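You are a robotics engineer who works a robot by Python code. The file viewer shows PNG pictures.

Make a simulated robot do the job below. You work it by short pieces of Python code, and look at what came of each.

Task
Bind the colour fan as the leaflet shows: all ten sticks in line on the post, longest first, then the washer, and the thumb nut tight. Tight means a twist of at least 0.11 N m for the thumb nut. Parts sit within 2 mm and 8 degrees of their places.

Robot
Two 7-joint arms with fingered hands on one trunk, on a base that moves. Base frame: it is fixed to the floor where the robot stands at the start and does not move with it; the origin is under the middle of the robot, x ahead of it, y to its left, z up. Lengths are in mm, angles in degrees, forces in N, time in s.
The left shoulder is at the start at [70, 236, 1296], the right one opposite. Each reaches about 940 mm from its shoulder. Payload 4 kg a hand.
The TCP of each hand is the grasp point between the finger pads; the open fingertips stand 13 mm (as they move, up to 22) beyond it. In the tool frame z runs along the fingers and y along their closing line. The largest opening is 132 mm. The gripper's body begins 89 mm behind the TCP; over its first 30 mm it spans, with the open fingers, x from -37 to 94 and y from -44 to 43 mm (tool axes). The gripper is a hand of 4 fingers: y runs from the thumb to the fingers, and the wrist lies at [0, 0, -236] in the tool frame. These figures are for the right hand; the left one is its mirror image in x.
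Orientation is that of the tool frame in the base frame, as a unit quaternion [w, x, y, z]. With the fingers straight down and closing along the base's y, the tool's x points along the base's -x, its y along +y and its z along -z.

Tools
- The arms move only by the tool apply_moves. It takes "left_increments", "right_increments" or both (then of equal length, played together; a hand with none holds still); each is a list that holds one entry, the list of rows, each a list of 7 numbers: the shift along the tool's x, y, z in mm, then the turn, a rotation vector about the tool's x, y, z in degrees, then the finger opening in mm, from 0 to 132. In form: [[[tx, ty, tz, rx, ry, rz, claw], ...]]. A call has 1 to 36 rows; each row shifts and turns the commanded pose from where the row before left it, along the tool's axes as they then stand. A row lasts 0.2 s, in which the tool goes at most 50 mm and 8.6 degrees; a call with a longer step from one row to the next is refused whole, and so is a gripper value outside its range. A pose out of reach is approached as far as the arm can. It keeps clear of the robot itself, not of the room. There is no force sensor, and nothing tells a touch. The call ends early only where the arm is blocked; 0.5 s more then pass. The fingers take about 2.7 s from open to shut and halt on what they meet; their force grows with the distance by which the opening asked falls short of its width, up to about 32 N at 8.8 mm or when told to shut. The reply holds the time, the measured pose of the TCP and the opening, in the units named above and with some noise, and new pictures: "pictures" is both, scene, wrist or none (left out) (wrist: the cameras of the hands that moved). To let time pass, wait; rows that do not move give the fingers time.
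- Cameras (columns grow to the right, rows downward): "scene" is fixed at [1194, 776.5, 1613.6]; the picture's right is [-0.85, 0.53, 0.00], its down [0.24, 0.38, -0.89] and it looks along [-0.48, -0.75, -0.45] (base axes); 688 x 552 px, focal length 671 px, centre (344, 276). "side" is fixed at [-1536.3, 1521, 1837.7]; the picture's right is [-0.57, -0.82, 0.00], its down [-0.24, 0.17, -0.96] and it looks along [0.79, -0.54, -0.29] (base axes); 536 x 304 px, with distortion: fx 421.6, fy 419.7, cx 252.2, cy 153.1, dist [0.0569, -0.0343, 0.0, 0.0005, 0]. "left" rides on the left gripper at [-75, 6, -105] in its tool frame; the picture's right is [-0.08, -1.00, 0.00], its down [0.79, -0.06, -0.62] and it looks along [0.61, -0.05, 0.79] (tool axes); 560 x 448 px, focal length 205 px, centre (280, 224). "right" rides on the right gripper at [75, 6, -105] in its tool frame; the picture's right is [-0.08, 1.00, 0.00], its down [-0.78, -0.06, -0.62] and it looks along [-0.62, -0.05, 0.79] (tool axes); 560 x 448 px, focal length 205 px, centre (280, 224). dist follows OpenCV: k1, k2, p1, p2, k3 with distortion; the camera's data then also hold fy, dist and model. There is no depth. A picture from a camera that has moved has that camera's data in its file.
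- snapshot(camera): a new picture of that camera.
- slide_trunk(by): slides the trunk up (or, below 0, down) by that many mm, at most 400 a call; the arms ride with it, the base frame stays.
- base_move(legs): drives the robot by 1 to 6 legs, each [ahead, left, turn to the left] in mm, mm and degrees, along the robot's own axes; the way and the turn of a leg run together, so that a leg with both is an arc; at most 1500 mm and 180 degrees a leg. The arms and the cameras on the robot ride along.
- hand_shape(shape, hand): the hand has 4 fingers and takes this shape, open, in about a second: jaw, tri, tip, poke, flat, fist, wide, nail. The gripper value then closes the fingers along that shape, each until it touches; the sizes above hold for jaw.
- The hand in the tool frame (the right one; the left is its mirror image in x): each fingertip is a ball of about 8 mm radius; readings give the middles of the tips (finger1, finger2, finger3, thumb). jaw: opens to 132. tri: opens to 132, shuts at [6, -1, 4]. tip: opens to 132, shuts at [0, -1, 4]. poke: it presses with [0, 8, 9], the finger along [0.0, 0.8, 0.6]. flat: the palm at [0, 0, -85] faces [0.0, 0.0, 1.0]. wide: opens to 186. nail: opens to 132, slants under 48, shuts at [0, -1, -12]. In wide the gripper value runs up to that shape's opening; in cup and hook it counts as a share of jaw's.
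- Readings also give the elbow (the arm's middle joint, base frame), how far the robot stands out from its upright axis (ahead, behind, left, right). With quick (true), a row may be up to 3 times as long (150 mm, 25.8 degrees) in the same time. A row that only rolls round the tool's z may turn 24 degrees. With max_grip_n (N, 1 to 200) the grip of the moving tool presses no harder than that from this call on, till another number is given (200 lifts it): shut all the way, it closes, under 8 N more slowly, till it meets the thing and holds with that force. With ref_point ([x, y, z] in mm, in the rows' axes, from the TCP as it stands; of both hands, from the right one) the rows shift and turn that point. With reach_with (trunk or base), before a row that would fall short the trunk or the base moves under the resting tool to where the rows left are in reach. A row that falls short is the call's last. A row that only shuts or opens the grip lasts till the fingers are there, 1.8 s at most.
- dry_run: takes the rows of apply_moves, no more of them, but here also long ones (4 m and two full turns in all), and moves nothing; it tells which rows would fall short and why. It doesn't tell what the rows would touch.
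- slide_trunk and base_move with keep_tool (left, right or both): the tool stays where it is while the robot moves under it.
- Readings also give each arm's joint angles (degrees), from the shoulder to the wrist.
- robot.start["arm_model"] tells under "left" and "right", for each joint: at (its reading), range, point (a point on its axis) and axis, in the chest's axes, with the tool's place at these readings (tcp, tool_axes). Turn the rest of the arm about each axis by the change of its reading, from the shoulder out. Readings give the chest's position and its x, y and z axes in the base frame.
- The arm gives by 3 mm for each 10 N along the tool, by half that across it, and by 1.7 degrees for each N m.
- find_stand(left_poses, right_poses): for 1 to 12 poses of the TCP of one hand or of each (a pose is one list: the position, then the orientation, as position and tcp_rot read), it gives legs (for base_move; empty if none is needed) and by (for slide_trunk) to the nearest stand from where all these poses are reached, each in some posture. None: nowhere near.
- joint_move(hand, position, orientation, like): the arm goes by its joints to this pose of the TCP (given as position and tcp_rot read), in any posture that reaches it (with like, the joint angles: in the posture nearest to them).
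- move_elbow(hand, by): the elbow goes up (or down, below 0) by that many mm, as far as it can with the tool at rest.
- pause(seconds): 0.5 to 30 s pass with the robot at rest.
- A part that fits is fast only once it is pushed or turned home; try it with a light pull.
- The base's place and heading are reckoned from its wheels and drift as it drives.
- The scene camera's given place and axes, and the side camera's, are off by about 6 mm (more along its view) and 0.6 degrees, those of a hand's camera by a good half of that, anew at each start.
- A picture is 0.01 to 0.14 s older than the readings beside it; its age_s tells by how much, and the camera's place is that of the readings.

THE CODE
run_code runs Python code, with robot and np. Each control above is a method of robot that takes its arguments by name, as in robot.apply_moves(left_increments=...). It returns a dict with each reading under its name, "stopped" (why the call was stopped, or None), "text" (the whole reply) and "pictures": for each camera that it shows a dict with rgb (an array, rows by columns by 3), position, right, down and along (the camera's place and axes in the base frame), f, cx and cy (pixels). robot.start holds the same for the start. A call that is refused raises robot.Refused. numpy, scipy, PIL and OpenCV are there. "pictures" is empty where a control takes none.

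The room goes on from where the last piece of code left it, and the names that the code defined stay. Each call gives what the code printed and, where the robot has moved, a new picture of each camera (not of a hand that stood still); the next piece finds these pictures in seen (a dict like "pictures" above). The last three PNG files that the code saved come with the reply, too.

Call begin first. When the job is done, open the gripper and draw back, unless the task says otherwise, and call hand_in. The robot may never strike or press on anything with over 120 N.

Request:
begin()

```text
The code runs in /workdir/runs/start0.
time_s: 0.0
left_position: [467.7, 131.8, 1121.3]
left_tcp_rot: [0.0, 0.0, 1.0, 0.0]
left_gripper_width: 131.8
left_shape: jaw
left_fingertips: [[-23.4, 73.4, 4.6], [0.0, 73.7, 4.9], [23.5, 74.3, 4.9], [-0.2, -76.3, 4.4]]
left_joint angles: [132.9, 28.4, -119.0, 115.6, -67.9, 30.5, -96.4]
left_elbow: [312.0, 375.9, 1501.8]
right_position: [478.1, -270.3, 1081.0]
right_tcp_rot: [-0.001, 0.0, 1.0, -0.001]
right_gripper_width: 131.8
right_shape: jaw
right_fingertips: [[23.1, 74.0, 5.3], [0.0, 73.8, 4.8], [-23.0, 74.0, 5.2], [-0.6, -75.3, 3.9]]
right_joint angles: [-33.4, 145.6, 28.8, 118.2, -50.9, 29.0, 69.2]
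right_elbow: [256.2, -419.6, 1526.5]
trunk travel left (down, up): [-775.0, 165.0]
robot x, y, heading: [0.5, 4.3, 0.3]
stands out: [568.0, 288.0, 452.0, 500.0]
chest position: [3.8, -0.2, 1295.5]
chest axes: [[1.0, 0.0, -0.0033], [0.0, 1.0, 0.0004], [0.0033, -0.0004, 1.0]]
at 0 s; pictures: scene, right, left, side
```

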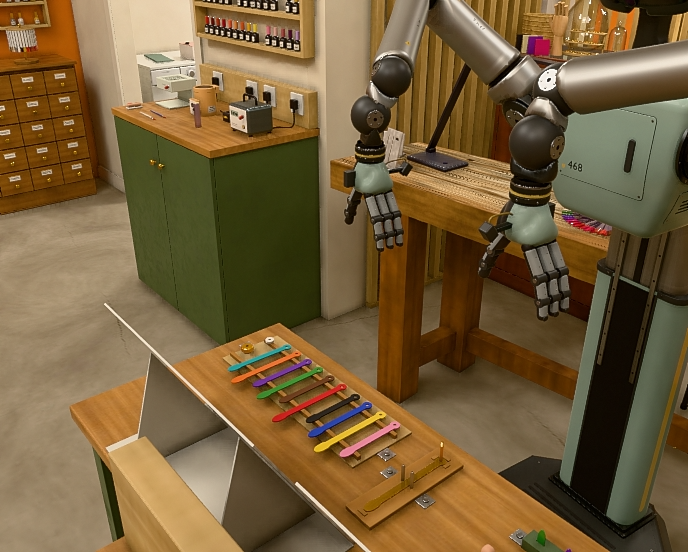

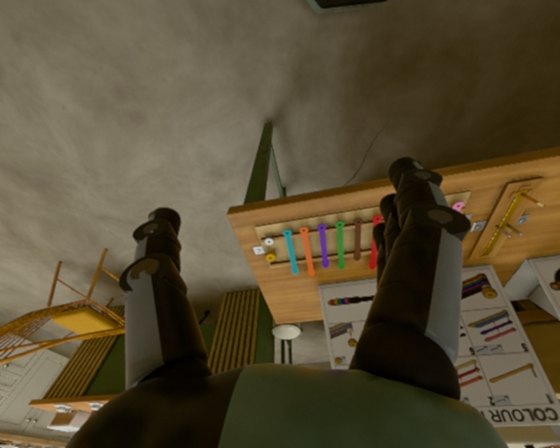

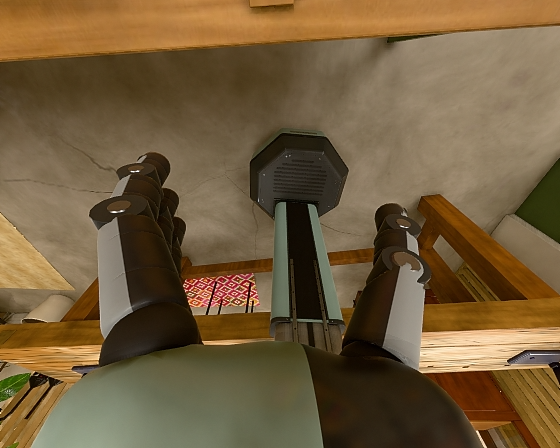

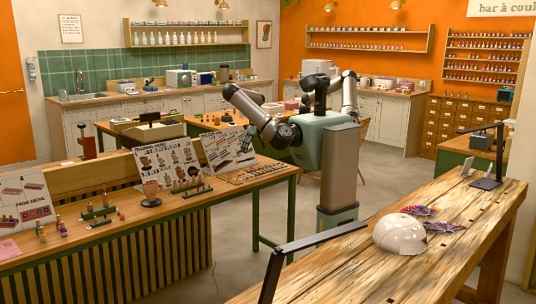

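```python
import json, os
from PIL import Image
print(robot.start.keys())
for k,v in robot.start.items():
    if k not in('pictures',): print(k, v)
for k,p in robot.start['pictures'].items():
    print(k,{a:b for a,b in p.items() if a!='rgb'})
def crop(p,box,s,name):
    im=Image.fromarray(p['rgb'] if isinstance(p,dict) else p).crop(box)
    im=im.resize((int(im.width*s),int(im.height*s)),Image.LANCZOS); im.save(name)
P=robot.start['pictures']
crop(P['scene'],(200,310,490,552),4,'a.png')
crop(P['right'],(220,150,560,448),3.5,'b.png')
crop(P['side'],(180,110,330,200),7,'c.png')
print(os.getcwd())
```

```text
dict_keys(['stopped', 'text', 'time_s', 'left_position', 'left_tcp_rot', 'left_gripper_width', 'left_shape', 'left_fingertips', 'left_joint angles', 'left_elbow', 'right_position', 'right_tcp_rot', 'right_gripper_width', 'right_shape', 'right_fingertips', 'right_joint angles', 'right_elbow', 'trunk travel left (down, up)', 'robot x, y, heading', 'stands out', 'chest position', 'chest axes', 'pictures', 'arm_model'])
stopped None
text time_s: 0.0
left_position: [467.7, 131.8, 1121.3]
left_tcp_rot: [0.0, 0.0, 1.0, 0.0]
left_gripper_width: 131.8
left_shape: jaw
left_fingertips: [[-23.4, 73.4, 4.6], [0.0, 73.7, 4.9], [23.5, 74.3, 4.9], [-0.2, -76.3, 4.4]]
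left_joint angles: [132.9, 28.4, -119.0, 115.6, -67.9, 30.5, -96.4]
left_elbow: [312.0, 375.9, 1501.8]
right_position: [478.1, -270.3, 1081.0]
right_tcp_rot: [-0.001, 0.0, 1.0, -0.001]
right_gripper_width: 131.8
right_shape: jaw
right_fingertips: [[23.1, 74.0, 5.3], [0.0, 73.8, 4.8], [-23.0, 74.0, 5.2], [-0.6, -75.3, 3.9]]
right_joint angles: [-33.4, 145.6, 28.8, 118.2, -50.9, 29.0, 69.2]
right_elbow: [256.2, -419.6, 1526.5]
trunk travel left (down, up): [-775.0, 165.0]
robot x, y, heading: [0.5, 4.3, 0.3]
stands out: [568.0, 288.0, 452.0, 500.0]
chest position: [3.8, -0.2, 1295.5]
chest axes: [[1.0, 0.0, -0.0033], [0.0, 1.0, 0.0004], [0.0033, -0.0004, 1.0]]
time_s 0.0
left_position [467.7, 131.8, 1121.3]
left_tcp_rot [0.0, 0.0, 1.0, 0.0]
left_gripper_width 131.8
left_shape jaw
left_fingertips [[-23.4, 73.4, 4.6], [0.0, 73.7, 4.9], [23.5, 74.3, 4.9], [-0.2, -76.3, 4.4]]
left_joint angles [132.9, 28.4, -119.0, 115.6, -67.9, 30.5, -96.4]
left_elbow [312.0, 375.9, 1501.8]
right_position [478.1, -270.3, 1081.0]
right_tcp_rot [-0.001, 0.0, 1.0, -0.001]
right_gripper_width 131.8
right_shape jaw
right_fingertips [[23.1, 74.0, 5.3], [0.0, 73.8, 4.8], [-23.0, 74.0, 5.2], [-0.6, -75.3, 3.9]]
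right_joint angles [-33.4, 145.6, 28.8, 118.2, -50.9, 29.0, 69.2]
right_elbow [256.2, -419.6, 1526.5]
trunk travel left (down, up) [-775.0, 165.0]
robot x, y, heading [0.5, 4.3, 0.3]
stands out [568.0, 288.0, 452.0, 500.0]
chest position [3.8, -0.2, 1295.5]
chest axes [[1.0, 0.0, -0.0033], [0.0, 1.0, 0.0004], [0.0033, -0.0004, 1.0]]
arm_model {'left': {'at': [132.92, 28.36, -119.05, 115.56, -67.88, 30.48, -96.42], 'range': [[-66.0, 170.0], [-23.0, 147.0], [-147.0, 147.0], [2.0, 144.0], [-84.0, 84.0], [-115.0, 115.0], [-172.0, 172.0]], 'point': [[65.7, 162.8, 0.4], [65.7, 236.0, 0.4], [132.6, 285.5, 63.1], [308.8, 376.9, 207.0], [418.4, 128.1, 132.6], [458.4, 132.6, 65.2], [458.7, 132.6, 10.2]], 'axis': [[0.0, -1.0, 0.0004], [-0.6834, 0.0003, 0.7301], [-0.6424, -0.4753, -0.6012], [0.429, 0.427, -0.796], [-0.8535, -0.0969, -0.512], [-0.1124, 0.9937, -0.0007], [-0.0056, 0.0001, 1.0]], 'slides': [False, False, False, False, False, False, False], 'tcp': [459.7, 132.5, -171.1], 'tool_axes': [[-1.0, -0.0006, -0.0056], [-0.0006, 1.0, -0.0001], [0.0056, -0.0001, -1.0]]}, 'right': {'at': [-33.43, 145.62, 28.77, 118.19, -50.85, 28.95, 69.25], 'range': [[-66.0, 170.0], [-23.0, 147.0], [-147.0, 147.0], [2.0, 144.0], [-84.0, 84.0], [-115.0, 115.0], [-172.0, 172.0]], 'point': [[65.7, -161.8, 0.6], [65.7, -235.0, 0.6], [112.8, -293.8, 72.5], [250.5, -418.6, 232.5], [434.1, -255.6, 93.9], [470.0, -269.1, 25.4], [470.3, -269.1, -29.6]], 'axis': [[0.0, -1.0, 0.0004], [-0.8364, 0.0002, 0.5482], [0.4524, -0.5644, 0.6905], [-0.1311, 0.7237, 0.6775], [0.8155, -0.3099, 0.4889], [0.3544, 0.9351, 0.0016], [0.0057, -0.0004, -1.0]], 'slides': [False, False, False, False, False, False, False], 'tcp': [471.3, -269.2, -210.9], 'tool_axes': [[-1.0, 0.0001, -0.0057], [0.0001, 1.0, -0.0004], [0.0057, -0.0004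, -1.0]]}}
scene {'position': array([1194. ,  776.5, 1613.6]), 'right': array([-0.846 ,  0.5332,  0.    ]), 'down': array([ 0.2408,  0.382 , -0.8922]), 'along': array([-0.4757, -0.7548, -0.4516]), 'f': 670.9, 'cx': 344.0, 'cy': 276.0, 'age_s': 0.081}
right {'position': array([ 403.1, -263.7, 1186.2]), 'right': array([7.78e-02, 9.97e-01, 3.00e-04]), 'down': array([ 0.7853, -0.0615,  0.6161]), 'along': array([ 0.6142, -0.0477, -0.7877]), 'f': 205.2, 'cx': 280.0, 'cy': 224.0, 'age_s': 0.041}
left {'position': array([ 541.5,  136.3, 1225.9]), 'right': array([ 0.0791, -0.9968, -0.001 ]), 'down': array([-0.784 , -0.0628,  0.6177]), 'along': array([-0.6157, -0.048 , -0.7865]), 'f': 205.2, 'cx': 280.0, 'cy': 224.0, 'age_s': 0.05}
side {'position': array([-1536.3,  1521. ,  1837.7]), 'right': array([-0.5672, -0.8236,  0.    ]), 'down': array([-0.2404,  0.1656, -0.9564]), 'along': array([ 0.7877, -0.5425, -0.2919]), 'f': 421.6, 'cx': 252.2, 'cy': 153.1, 'fy': 419.7, 'dist': array([ 0.0569, -0.0343,  0.    ,  0.0005,  0.    ]), 'model': 'radial', 'age_s': 0.119}
/workdir/runs/start0
at 0 s; pictures: a.png, b.png, c.png
```

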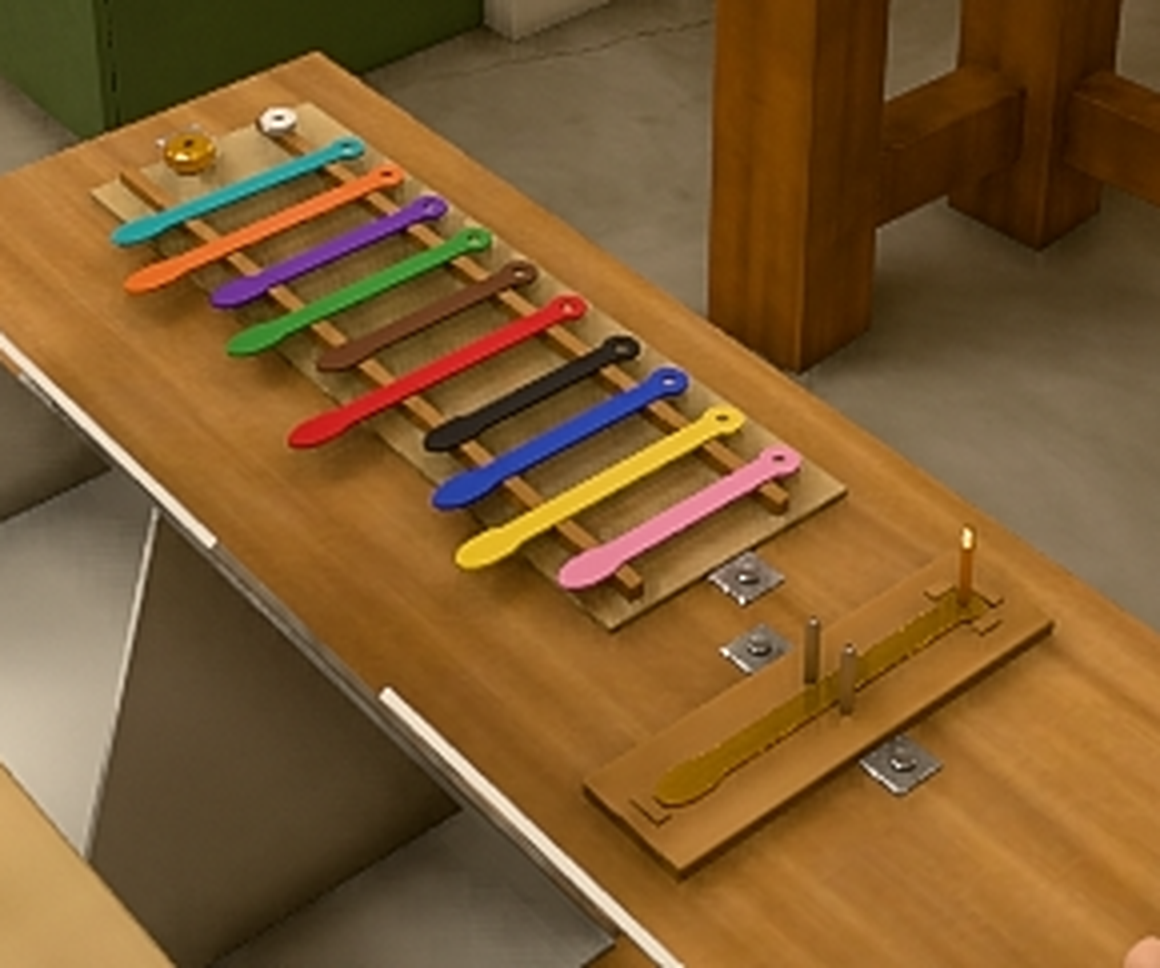

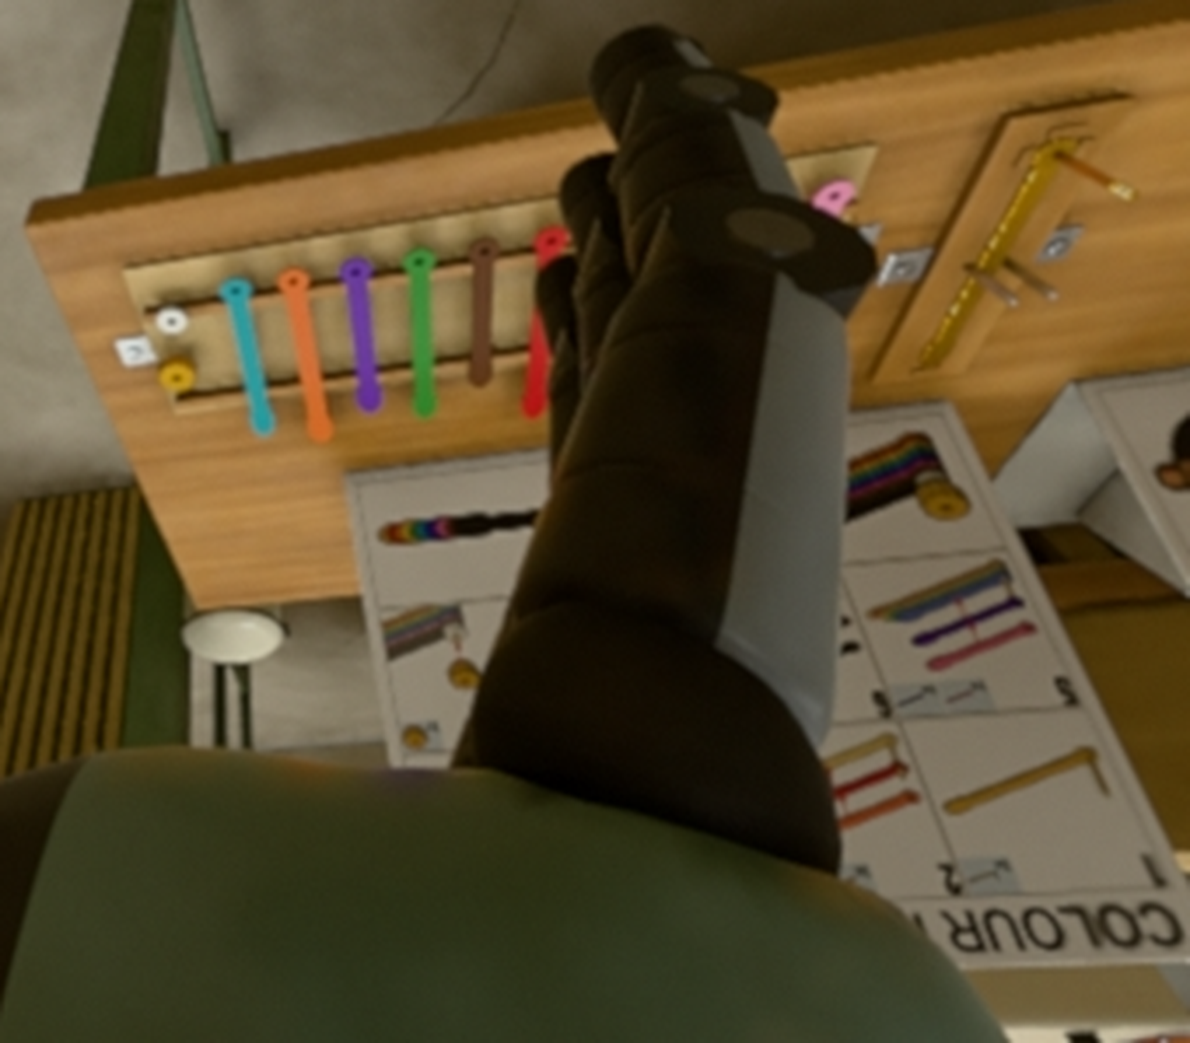

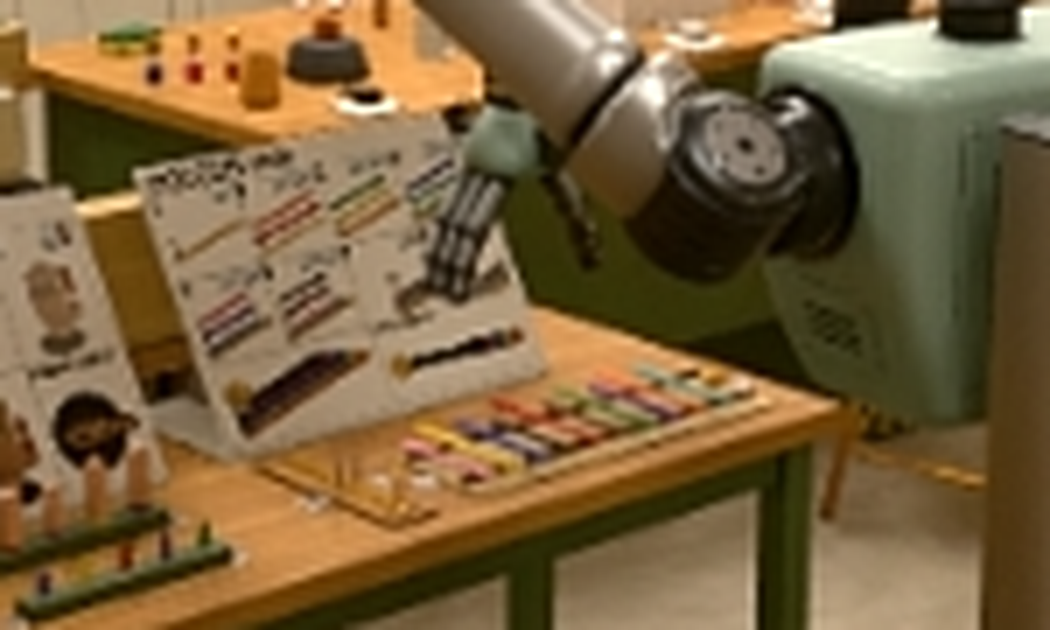

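```python
from scipy.spatial.transform import Rotation as Rot
import cv2, pickle, time
np.set_printoptions(precision=2,suppress=True,linewidth=160)
def ray(p,u,v):
    d=np.array(p['along'])+np.array(p['right'])*(u-p['cx'])/p['f']+np.array(p['down'])*(v-p['cy'])/p['f']
    return np.array(p['position'],float),d/np.linalg.norm(d)
def tri(obs):
    A=np.zeros((3,3));b=np.zeros(3);rs=[ray(*o) for o in obs]
    for o,d in rs:
        M=np.eye(3)-np.outer(d,d);A+=M;b+=M@o
    X=np.linalg.solve(A,b)
    return X,[float(np.round(np.linalg.norm(np.cross(X-o,d)),1)) for o,d in rs]
def onz(p,u,v,z):
    o,d=ray(p,u,v);return o+d*(z-o[2])/d[2]
def proj(p,X):
    d=np.array(X,float)-p['position'];z=d@p['along']
    return np.stack([p['cx']+p['f']*(d@p['right'])/z,p['cy']+p['f']*(d@p['down'])/z],-1)
S=lambda x,y:(P['scene'],200+x/4,310+y/4)
Rr=lambda x,y:(P['right'],220+x/3.5,150+y/3.5)
for n,a,b in [('washer',(277,120),(171,321)),('nut',(189,146),(176,378)),('teal hole',(347,148),(236,290)),('teal tip',(113,241),(265,434)),('red hole',(568,306),(551,241)),('pink hole',(778,458),(835,195)),('post top',(968,530),(1130,194)),('post base',(964,603),(1055,150)),('pin1',(813,620),(1014,301)),('pin2',(849,647),(1054,295)),('table corner',(316,52),(28,218)),('leaflet br',(385,692),(1072,380))]:
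    print(n,*tri([S(*a),Rr(*b)]))
```

```text
washer [ 695.54 -308.76  866.85] [2.1, 2.1]
nut [ 744.8  -310.77  867.17] [2.5, 2.5]
teal hole [ 676.   -268.39  864.73] [2.0, 2.0]
teal tip [ 810.17 -255.72  864.63] [1.8, 1.8]
red hole [653.38 -92.03 865.57] [2.1, 2.1]
pink hole [634.94  50.41 866.16] [0.8, 0.8]
post top [621.71 157.94 898.79] [0.8, 0.8]
post base [619.92 157.3  859.82] [0.7, 0.7]
pin1 [697.6  157.66 889.34] [1.0, 1.0]
pin2 [694.77 176.74 889.37] [0.9, 0.9]
table corner [ 631.07 -387.04  845.76] [0.6, 0.6]
leaflet br [809.59 169.91 911.01] [70.3, 70.3]
at 0 s; pictures: none, as the robot has not moved
```

```python
state={}
def upd(r):
    for k,v in r.items():
        if k!='pictures': state[k]=v
    if r.get('stopped'): print('STOPPED:',r['stopped'])
    return r
upd(robot.start)
def q2R(q): return Rot.from_quat([q[1],q[2],q[3],q[0]]).as_matrix()
def R2q(R):
    q=Rot.from_matrix(R).as_quat();return [float(q[3]),float(q[0]),float(q[1]),float(q[2])]
def pose(h,r=None):
    r=r or state
    return np.array(r[h+'_position'],float),q2R(r[h+'_tcp_rot'])
def Rz(a): return Rot.from_euler('z',a,degrees=True).as_matrix()
def Ry(a): return Rot.from_euler('y',a,degrees=True).as_matrix()
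def Rx(a): return Rot.from_euler('x',a,degrees=True).as_matrix()
RL0=np.diag([1.,-1,-1])   # left hand down, camera toward robot
RR0=np.diag([-1.,1,-1])
claw={'left':132,'right':132}
def rows_to(p0,R0,p1,R1,c,step=40,astep=7,n=None):
    rv=Rot.from_matrix(R0.T@R1).as_rotvec(degrees=True)
    if n is None: n=max(1,int(np.ceil(np.linalg.norm(p1-p0)/step)),int(np.ceil(np.linalg.norm(rv)/astep)))
    rows=[];R=R0.copy();dR=Rot.from_rotvec(rv/n,degrees=True).as_matrix()
    for i in range(n):
        rows.append([float(x) for x in list(R.T@((p1-p0)/n))+list(rv/n)]+[float(c)]);R=R@dR
    return rows
r=upd(robot.base_move(legs=[[170,-180,0]]))
print(r['text'])
p,R=pose('left')
for a in (180,-180):
    d=robot.dry_run(left_increments=[[[0,0,0,0,0,a/2,132]]*2])
    print(a,d['text'])
```

```text
time_s: 2.3
left_position: [642.9, -56.6, 1119.8]
left_tcp_rot: [-0.001, 0.001, 1.0, 0.002]
left_gripper_width: 131.8
left_shape: jaw
left_fingertips: [[-23.4, 73.4, 4.6], [0.0, 73.7, 4.9], [23.5, 74.3, 4.9], [-0.2, -76.3, 4.4]]
left_joint angles: [132.9, 28.3, -119.1, 115.5, -67.9, 30.6, -96.5]
left_elbow: [493.5, 190.7, 1502.6]
right_position: [653.2, -457.5, 1080.0]
right_tcp_rot: [-0.001, 0.002, 1.0, 0.001]
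right_gripper_width: 131.8
right_shape: jaw
right_fingertips: [[23.1, 74.0, 5.3], [0.0, 73.8, 4.8], [-23.0, 74.0, 5.2], [-0.6, -75.3, 3.9]]
right_joint angles: [-33.5, 145.6, 28.7, 118.1, -50.8, 29.0, 69.2]
right_elbow: [428.2, -604.9, 1527.1]
trunk travel left (down, up): [-775.0, 165.0]
robot x, y, heading: [177.6, -184.7, 0.0]
stands out: [569.0, 288.0, 450.0, 502.0]
chest position: [180.0, -186.7, 1295.4]
chest axes: [[1.0, -0.004, -0.0044], [0.004, 1.0, 0.0013], [0.0044, -0.0014, 1.0]]
180 left hand would fall short: row 1, 2 (row 1: joint 3, 7 at its end (1 is at the shoulder); short by 1.0 mm and 4.0 degrees; another posture of the arm reaches the last pose; with reach_with the robot looks for a place from which the rows are in reach)
left fingertips at the last pose, as now bent (base frame): [[618.0, -129.0, 1116.0], [641.0, -129.0, 1116.0], [664.0, -129.0, 1116.0], [641.0, 21.0, 1118.0]]
-180 every row is in reach
left fingertips at the last pose, as now bent (base frame): [[618.0, -129.0, 1116.0], [641.0, -129.0, 1116.0], [664.0, -129.0, 1116.0], [641.0, 21.0, 1118.0]]
at 2 s; pictures: scene, right, left, side
```

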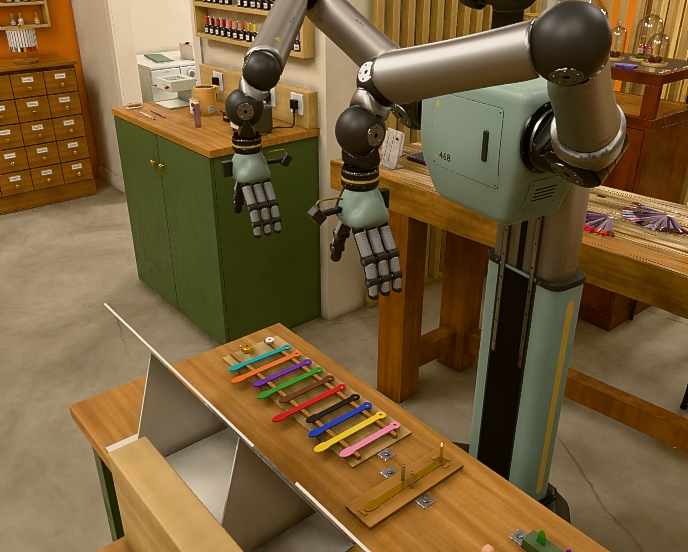

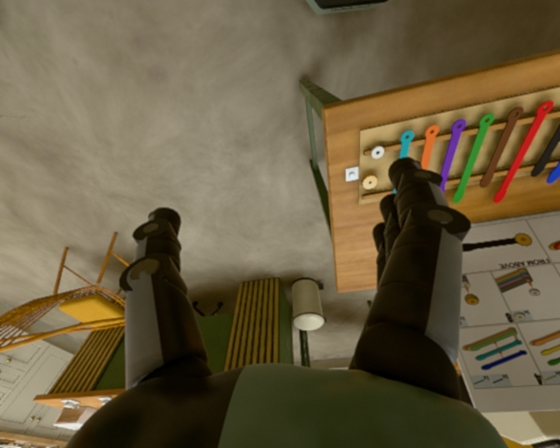

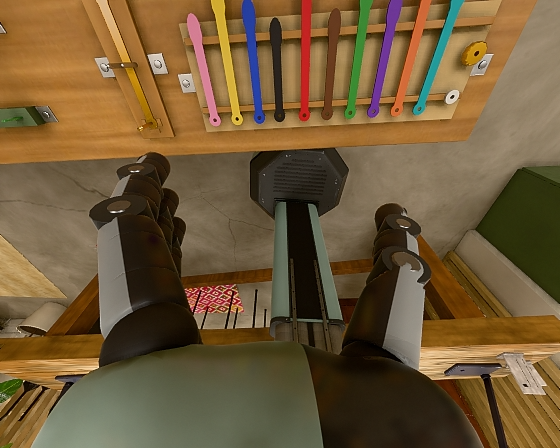

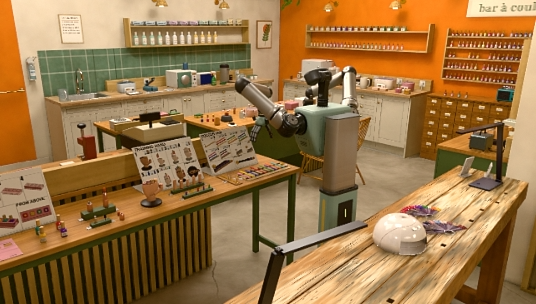

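```python
shots=[]
def keep(r,tag=''):
    for c,p in r['pictures'].items():
        if c in('left','right'):
            p=dict(p);p['tcp'],p['R']=pose(c);p['cam']=c;p['tag']=tag;shots.append(p)
def mv(h,rows,pictures='none',**kw):
    r=None
    for i in range(0,len(rows),36):
        last=i+36>=len(rows)
        r=upd(robot.apply_moves(**{h+'_increments':[rows[i:i+36]]},pictures=pictures if last else 'none',**kw))
        if r.get('stopped'): break
    claw[h]=rows[-1][6]
    return r
def goto(h,p1,R1=None,c=None,step=40,astep=7,n=None,**kw):
    p0,R0=pose(h)
    if R1 is None:R1=R0
    r=mv(h,rows_to(p0,R0,np.array(p1,float),R1,claw[h] if c is None else c,step,astep,n),**kw)
    p,R=pose(h)
    e=p-np.array(p1);ea=Rot.from_matrix(R1.T@R).as_rotvec(degrees=True)
    if np.linalg.norm(e)>1.5 or np.linalg.norm(ea)>1: print('goto err',e,ea,r['text'][:300] if np.linalg.norm(e)>4 else '')
    return r
def snap(c,tag=''):
    r=robot.snapshot(camera=c);upd(r)
    p=dict(r['pictures'][c])
    if c in('left','right'):
        p['tcp'],p['R']=pose(c);p['cam']=c;p['tag']=tag;shots.append(p)
    return p
mv('left',[[0,0,0,0,0,-18,132]]*10)
goto('left',[690,-20,1060],Rz(5)@Ry(-15)@RL0)
r=robot.snapshot(camera='left');print(r.keys(),r['text'])
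p=snap('left','leaflet')
crop(p,(0,0,560,448),2.5,'a.png')
print(state['left_joint angles'])
```

```text
goto err [ 1.9 -1.7  3.4] [ 0.03  0.3  -0.09] time_s: 6.6
left_position: [691.9, -21.7, 1063.4]
left_tcp_rot: [-0.006, 0.99, 0.044, 0.133]
left_gripper_width: 131.8
left_shape: jaw
left_fingertips: [[-23.4, 73.4, 4.6], [0.0, 73.7, 4.9], [23.5, 74.3, 4.9], [-0.2, -76.3, 4.4]]
left_joint angles: [126.9, 32.9, -122.8, 121.3, -64.7, 5.0, 89.4]
left
dict_keys(['stopped', 'text', 'taken', 'pictures']) taken
[126.9, 32.9, -122.8, 121.3, -64.7, 5.0, 89.4]
at 7 s; pictures: scene, left, side, a.png
```

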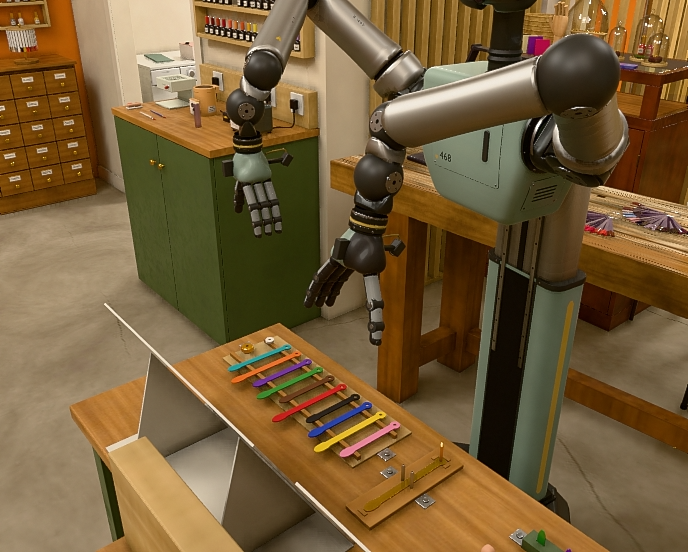

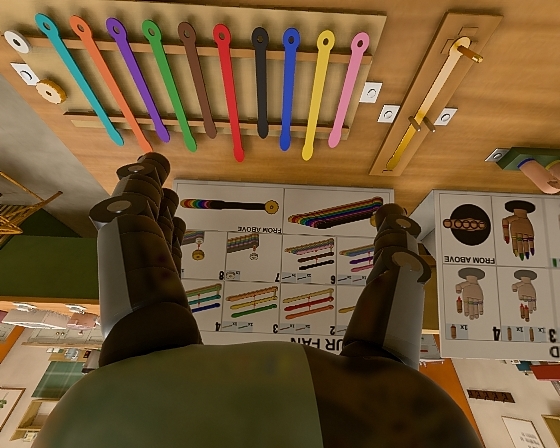

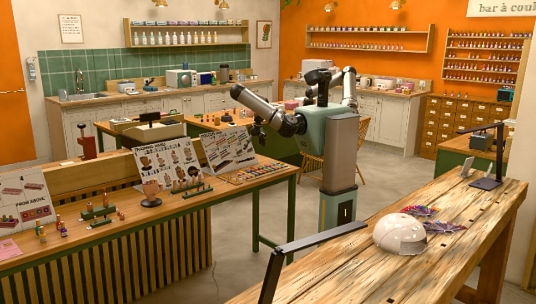

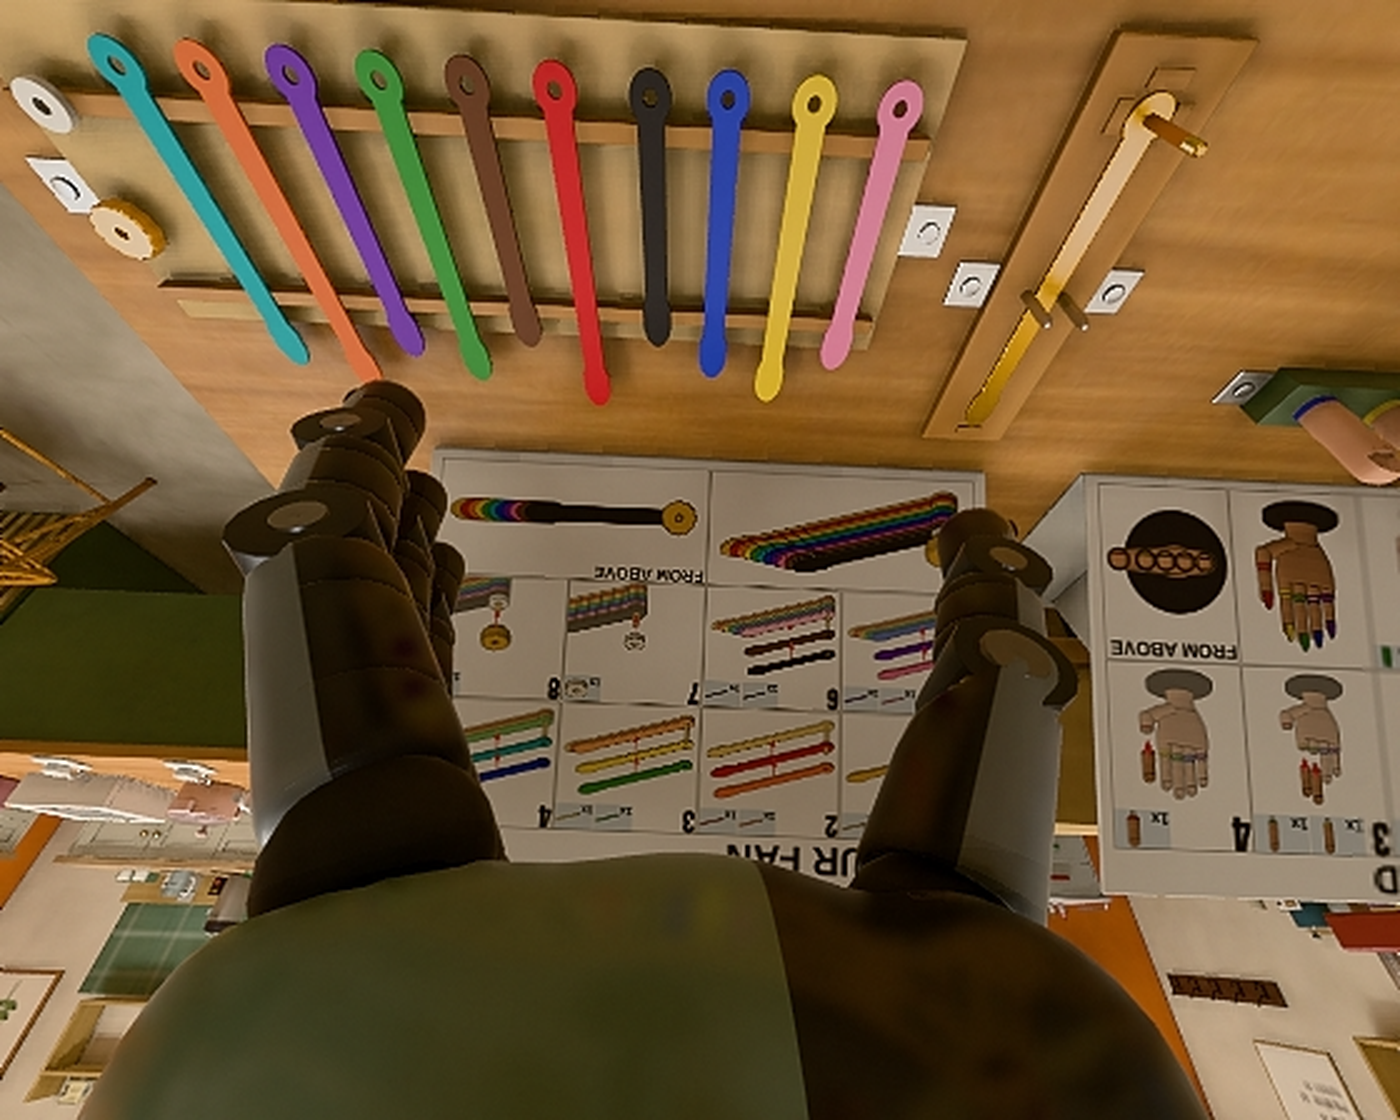

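```python
goto('left',[780,-10,1040],Rz(6)@Ry(-50)@RL0)
p=snap('left','leaflet2')
im=Image.fromarray(p['rgb']).rotate(180);im.resize((1400,1120),Image.LANCZOS).save('a.png')
print(state['left_joint angles'],state['left_position'],state['chest position'])
```

```text
goto err [-0.9  3.5 -2.6] [ 0.26 -0.01 -0.33] time_s: 8.2
left_position: [779.1, -6.5, 1037.4]
left_tcp_rot: [-0.023, 0.905, 0.051, 0.422]
left_gripper_width: 131.8
left_shape: jaw
left_fingertips: [[-23.4, 73.4, 4.6], [0.0, 73.7, 4.9], [23.5, 74.3, 4.9], [-0.2, -76.3, 4.4]]
left_joint angles: [114.0, 31.5, -125.5, 124.4, -64.9, -45.2, 96.0]
le
[114.0, 31.5, -125.5, 124.4, -64.9, -45.2, 96.0] [779.1, -6.5, 1037.4] [178.7, -185.0, 1292.8]
at 8 s; pictures: scene, left, side, a.png
```

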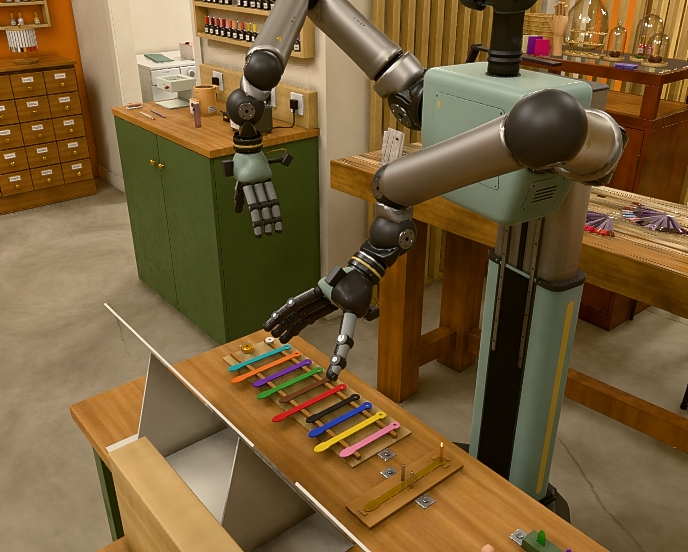

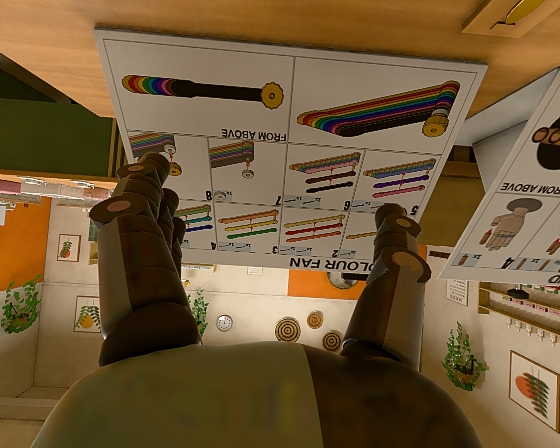

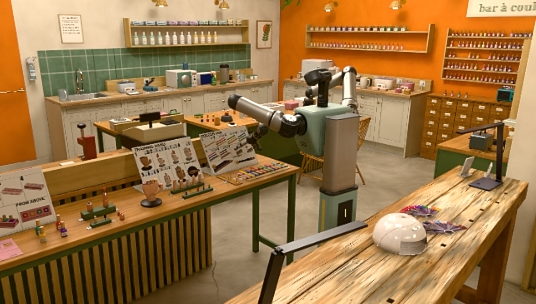

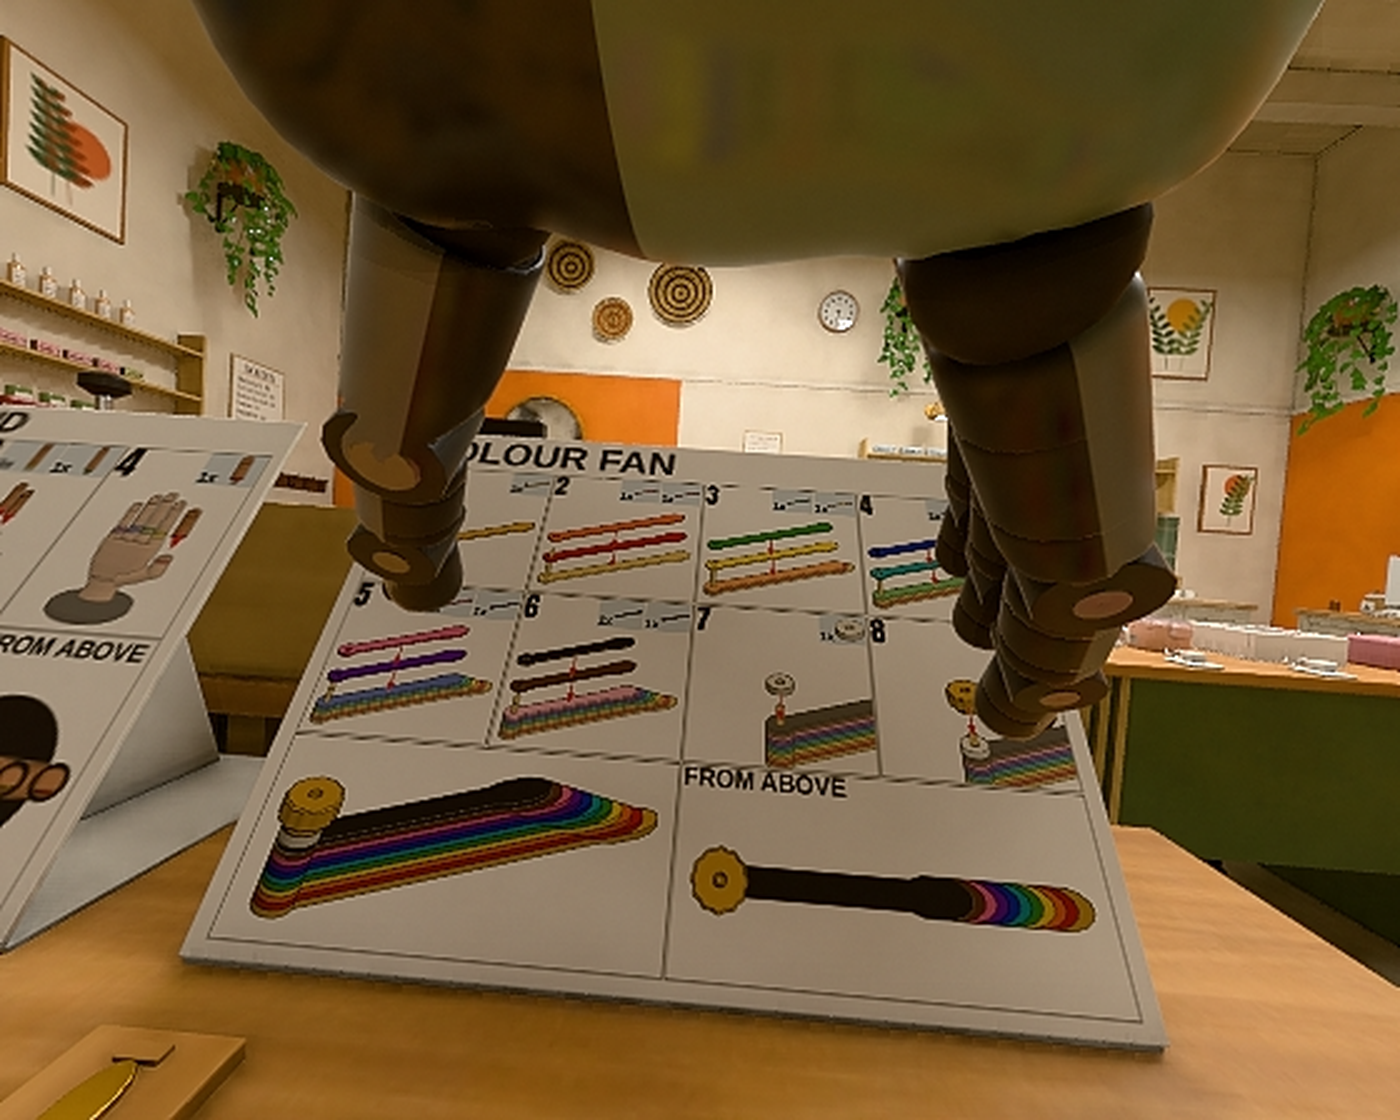

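```python
for i in range(4):
    r=upd(robot.pause(seconds=0.5));print(r['time_s'],r['left_position'],r['left_tcp_rot'],r['chest position'],r['robot x, y, heading'])
goto('left',[815,-110,1035],Rz(6)@Ry(-35)@RL0)
for i in range(3):
    r=upd(robot.pause(seconds=0.5));print(r['time_s'],r['left_position'],r['left_tcp_rot'],r['chest position'],r['robot x, y, heading'])
p=snap('left','leaflet3')
im=Image.fromarray(p['rgb']).rotate(180).crop((100,130,460,448));im.resize((im.width*4,im.height*4),Image.LANCZOS).save('a.png')
```

```text
8.7 [778.4, -7.5, 1034.3] [-0.022, 0.905, 0.05, 0.422] [179.0, -184.9, 1292.8] [177.5, -184.7, 0.0]
9.2 [778.4, -7.5, 1034.4] [-0.022, 0.905, 0.05, 0.422] [179.0, -184.9, 1292.8] [177.5, -184.7, 0.0]
9.7 [778.3, -7.5, 1034.4] [-0.022, 0.905, 0.05, 0.422] [179.0, -184.9, 1292.8] [177.6, -184.7, 0.0]
10.2 [778.3, -7.6, 1034.4] [-0.022, 0.905, 0.05, 0.422] [179.0, -185.0, 1292.8] [177.6, -184.7, 0.0]
goto err [ 0.4 -2.  -0.3] [ 0.11 -0.01  0.14] 
11.8 [817.3, -111.9, 1035.2] [-0.016, 0.952, 0.049, 0.301] [179.8, -185.5, 1294.4] [177.5, -184.7, 0.0]
12.3 [817.2, -111.5, 1035.2] [-0.015, 0.952, 0.05, 0.301] [179.7, -185.2, 1294.4] [177.5, -184.7, 0.0]
12.8 [817.2, -111.4, 1035.3] [-0.015, 0.952, 0.05, 0.301] [179.7, -185.2, 1294.4] [177.6, -184.7, 0.0]
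at 13 s; pictures: scene, left, side, a.png
```

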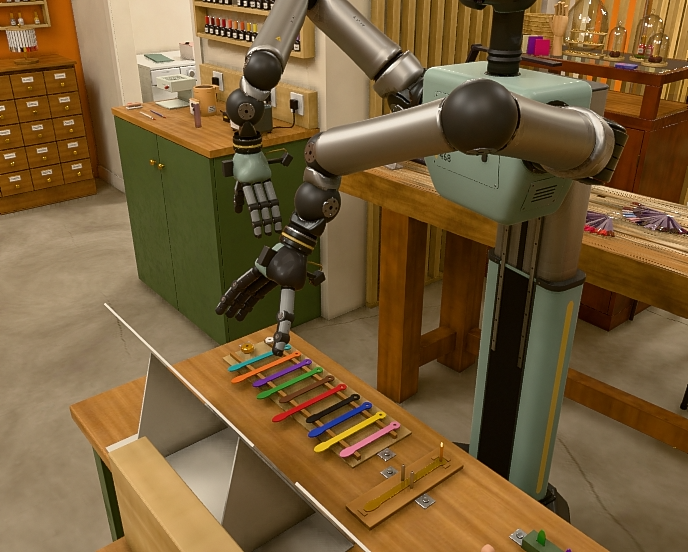

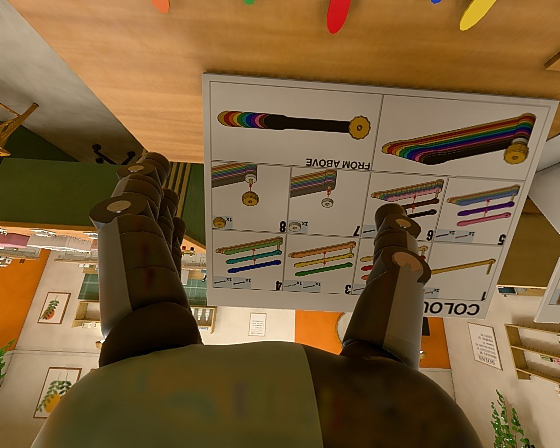

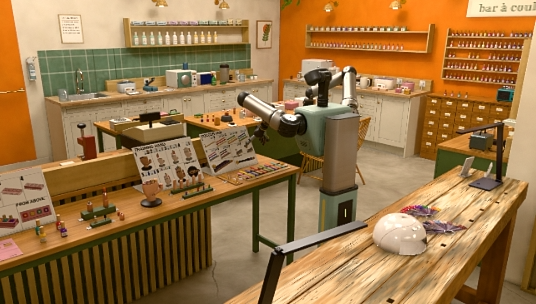

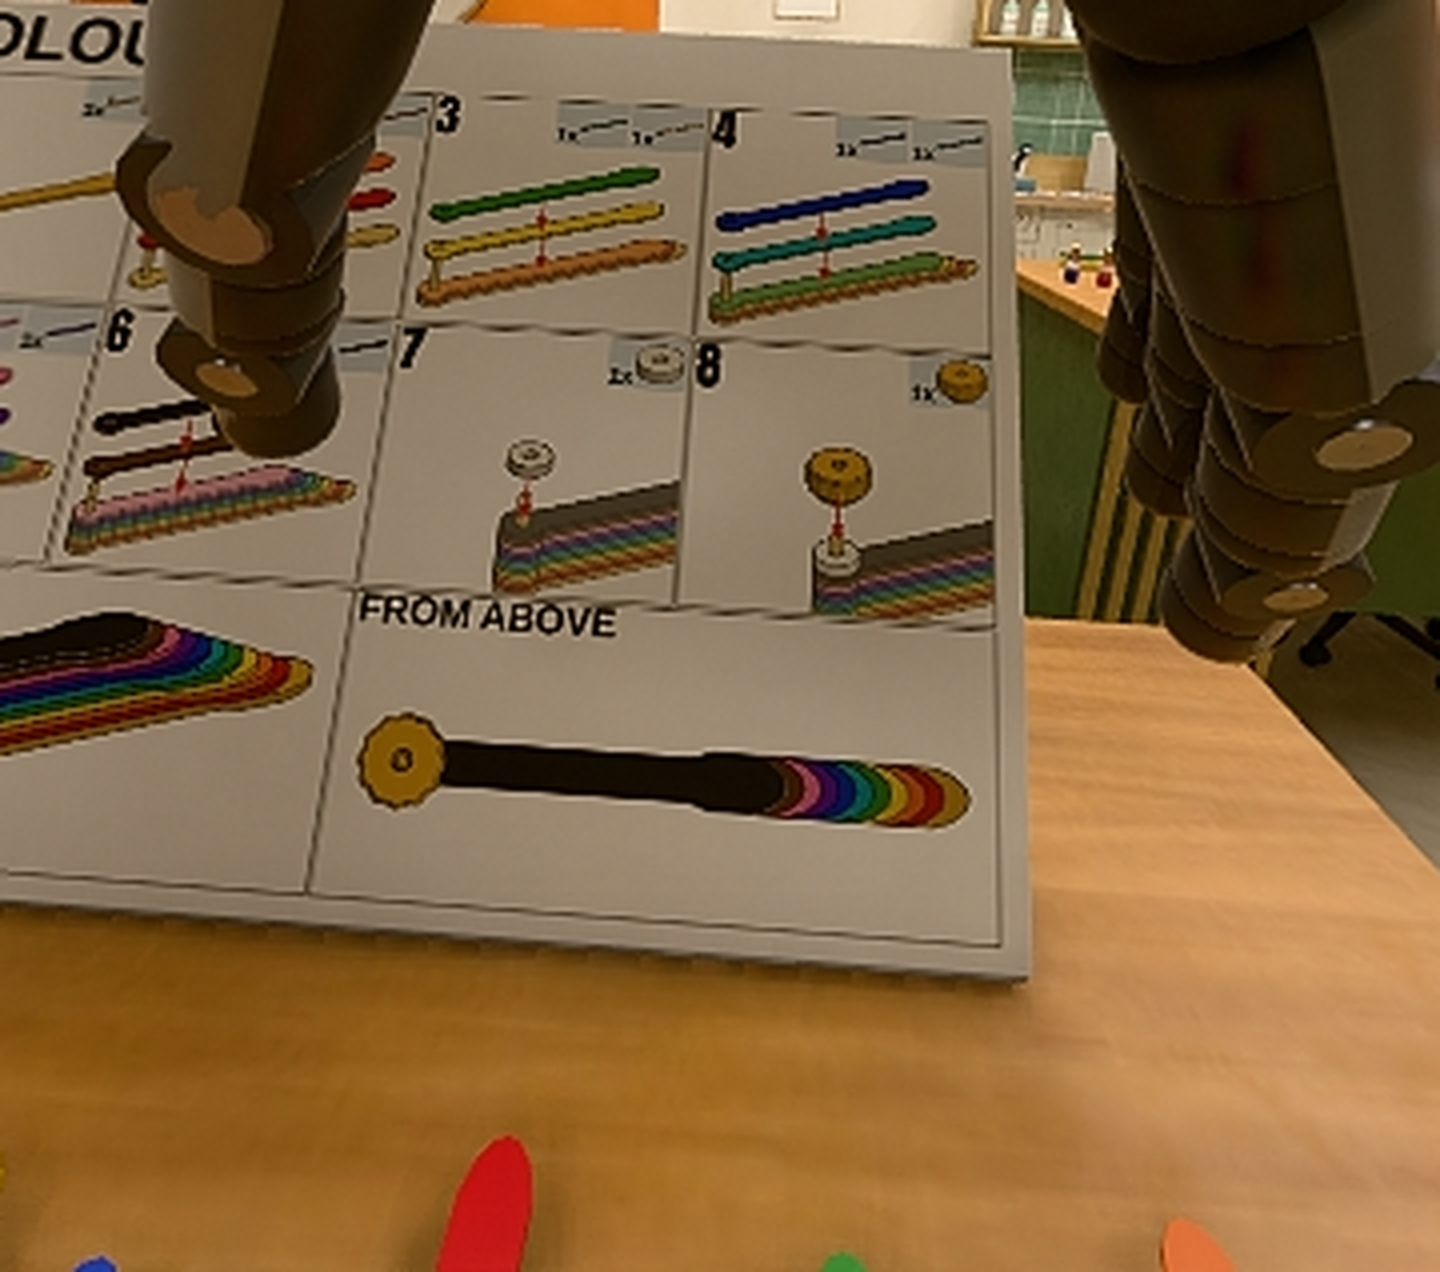

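```python
def settle(t=0.5):
    return upd(robot.pause(seconds=t))
def go(h,p1,R1=None,c=None,step=40,astep=7,fix=1,tol=0.15,n=None,**kw):
    p1=np.array(p1,float)
    p0,R0=pose(h)
    if R1 is None:R1=R0
    c=claw[h] if c is None else c
    r=mv(h,rows_to(p0,R0,p1,R1,c,step,astep,n),**kw)
    if r.get('stopped'): return r
    settle()
    for i in range(fix):
        p,R=pose(h);e=np.linalg.norm(p-p1);ea=np.linalg.norm(Rot.from_matrix(R1.T@R).as_rotvec(degrees=True))
        if e>6 or ea>3: print('go: far off',p,p1,ea,r['text'][-400:]);break
        if e<tol and ea<0.2:break
        r=mv(h,rows_to(p,R,p1,R1,c));settle()
    return r
def RL(yaw=6,tilt=0,roll=0): return Rz(yaw)@Ry(tilt)@Rx(roll)@RL0
go('left',[720,-110,1010],RL(6,0))
views=[([720,-110,980],RL(6,15)),([740,-200,950],RL(6,15)),([730,-20,950],RL(6,15)),([700,-20,940],RL(6,0)),([690,-110,940],RL(6,0)),([680,-90,980],RL(50,5)),([680,-130,980],RL(-40,5)),([690,-100,980],RL(-90,0)),([660,-100,1000],RL(6,0,20)),([660,-100,1000],RL(6,0,-20))]
cal=[]
for p1,R1 in views:
    go('left',p1,R1);p=snap('left','cal');cal.append(p);print(p['tcp'],np.array(p1),state['left_joint angles'])
def mosaic(ps,name,cols=3,s=1,box=None):
    ims=[Image.fromarray(p['rgb'] if isinstance(p,dict) else p) for p in ps]
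    if box: ims=[i.crop(box) for i in ims]
    w,h=ims[0].size;w=int(w*s);h=int(h*s);rows=(len(ims)+cols-1)//cols
    M=Image.new('RGB',(w*cols,h*rows))
    for i,im in enumerate(ims):M.paste(im.resize((w,h),Image.LANCZOS),((i%cols)*w,(i//cols)*h))
    M.save(name)
mosaic(cal,'a.png',3,1,(0,0,560,350))
```

```text
[ 718.2 -111.1  980.1] [ 720 -110  980] [105.9, 10.1, -120.9, 76.0, -71.7, 35.6, 69.4]
[ 740.1 -198.8  951.9] [ 740 -200  950] [99.8, -6.6, -123.7, 55.0, -71.9, 41.3, 67.5]
[731.1 -22.2 948.7] [730 -20 950] [104.5, 19.0, -125.1, 76.9, -70.4, 33.0, 61.1]
[699.7 -22.2 940. ] [700 -20 940] [107.6, 29.1, -122.6, 102.5, -63.6, 9.6, 77.3]
[ 691.7 -109.7  940.8] [ 690 -110  940] [104.4, 17.7, -117.9, 98.6, -65.0, 9.9, 85.8]
[680.4 -89.2 980.1] [680 -90 980] [104.4, 26.6, -109.7, 102.0, -71.3, 13.9, 125.4]
[ 679.2 -127.4  978.8] [ 680 -130  980] [111.8, 10.8, -121.2, 96.9, -65.1, 21.2, 43.6]
[690.  -99.  979.8] [ 690 -100  980] [116.2, 16.7, -126.9, 103.4, -56.3, 17.8, -5.7]
[ 660.8  -99.7 1001.1] [ 660 -100 1000] [117.4, 0.3, -125.3, 97.7, -73.6, 25.1, 93.6]
[660.1 -98.3 999.5] [ 660 -100 1000] [114.1, 38.0, -121.8, 116.6, -46.9, 12.0, 85.1]
at 51 s; pictures: scene, left, side, a.png
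```

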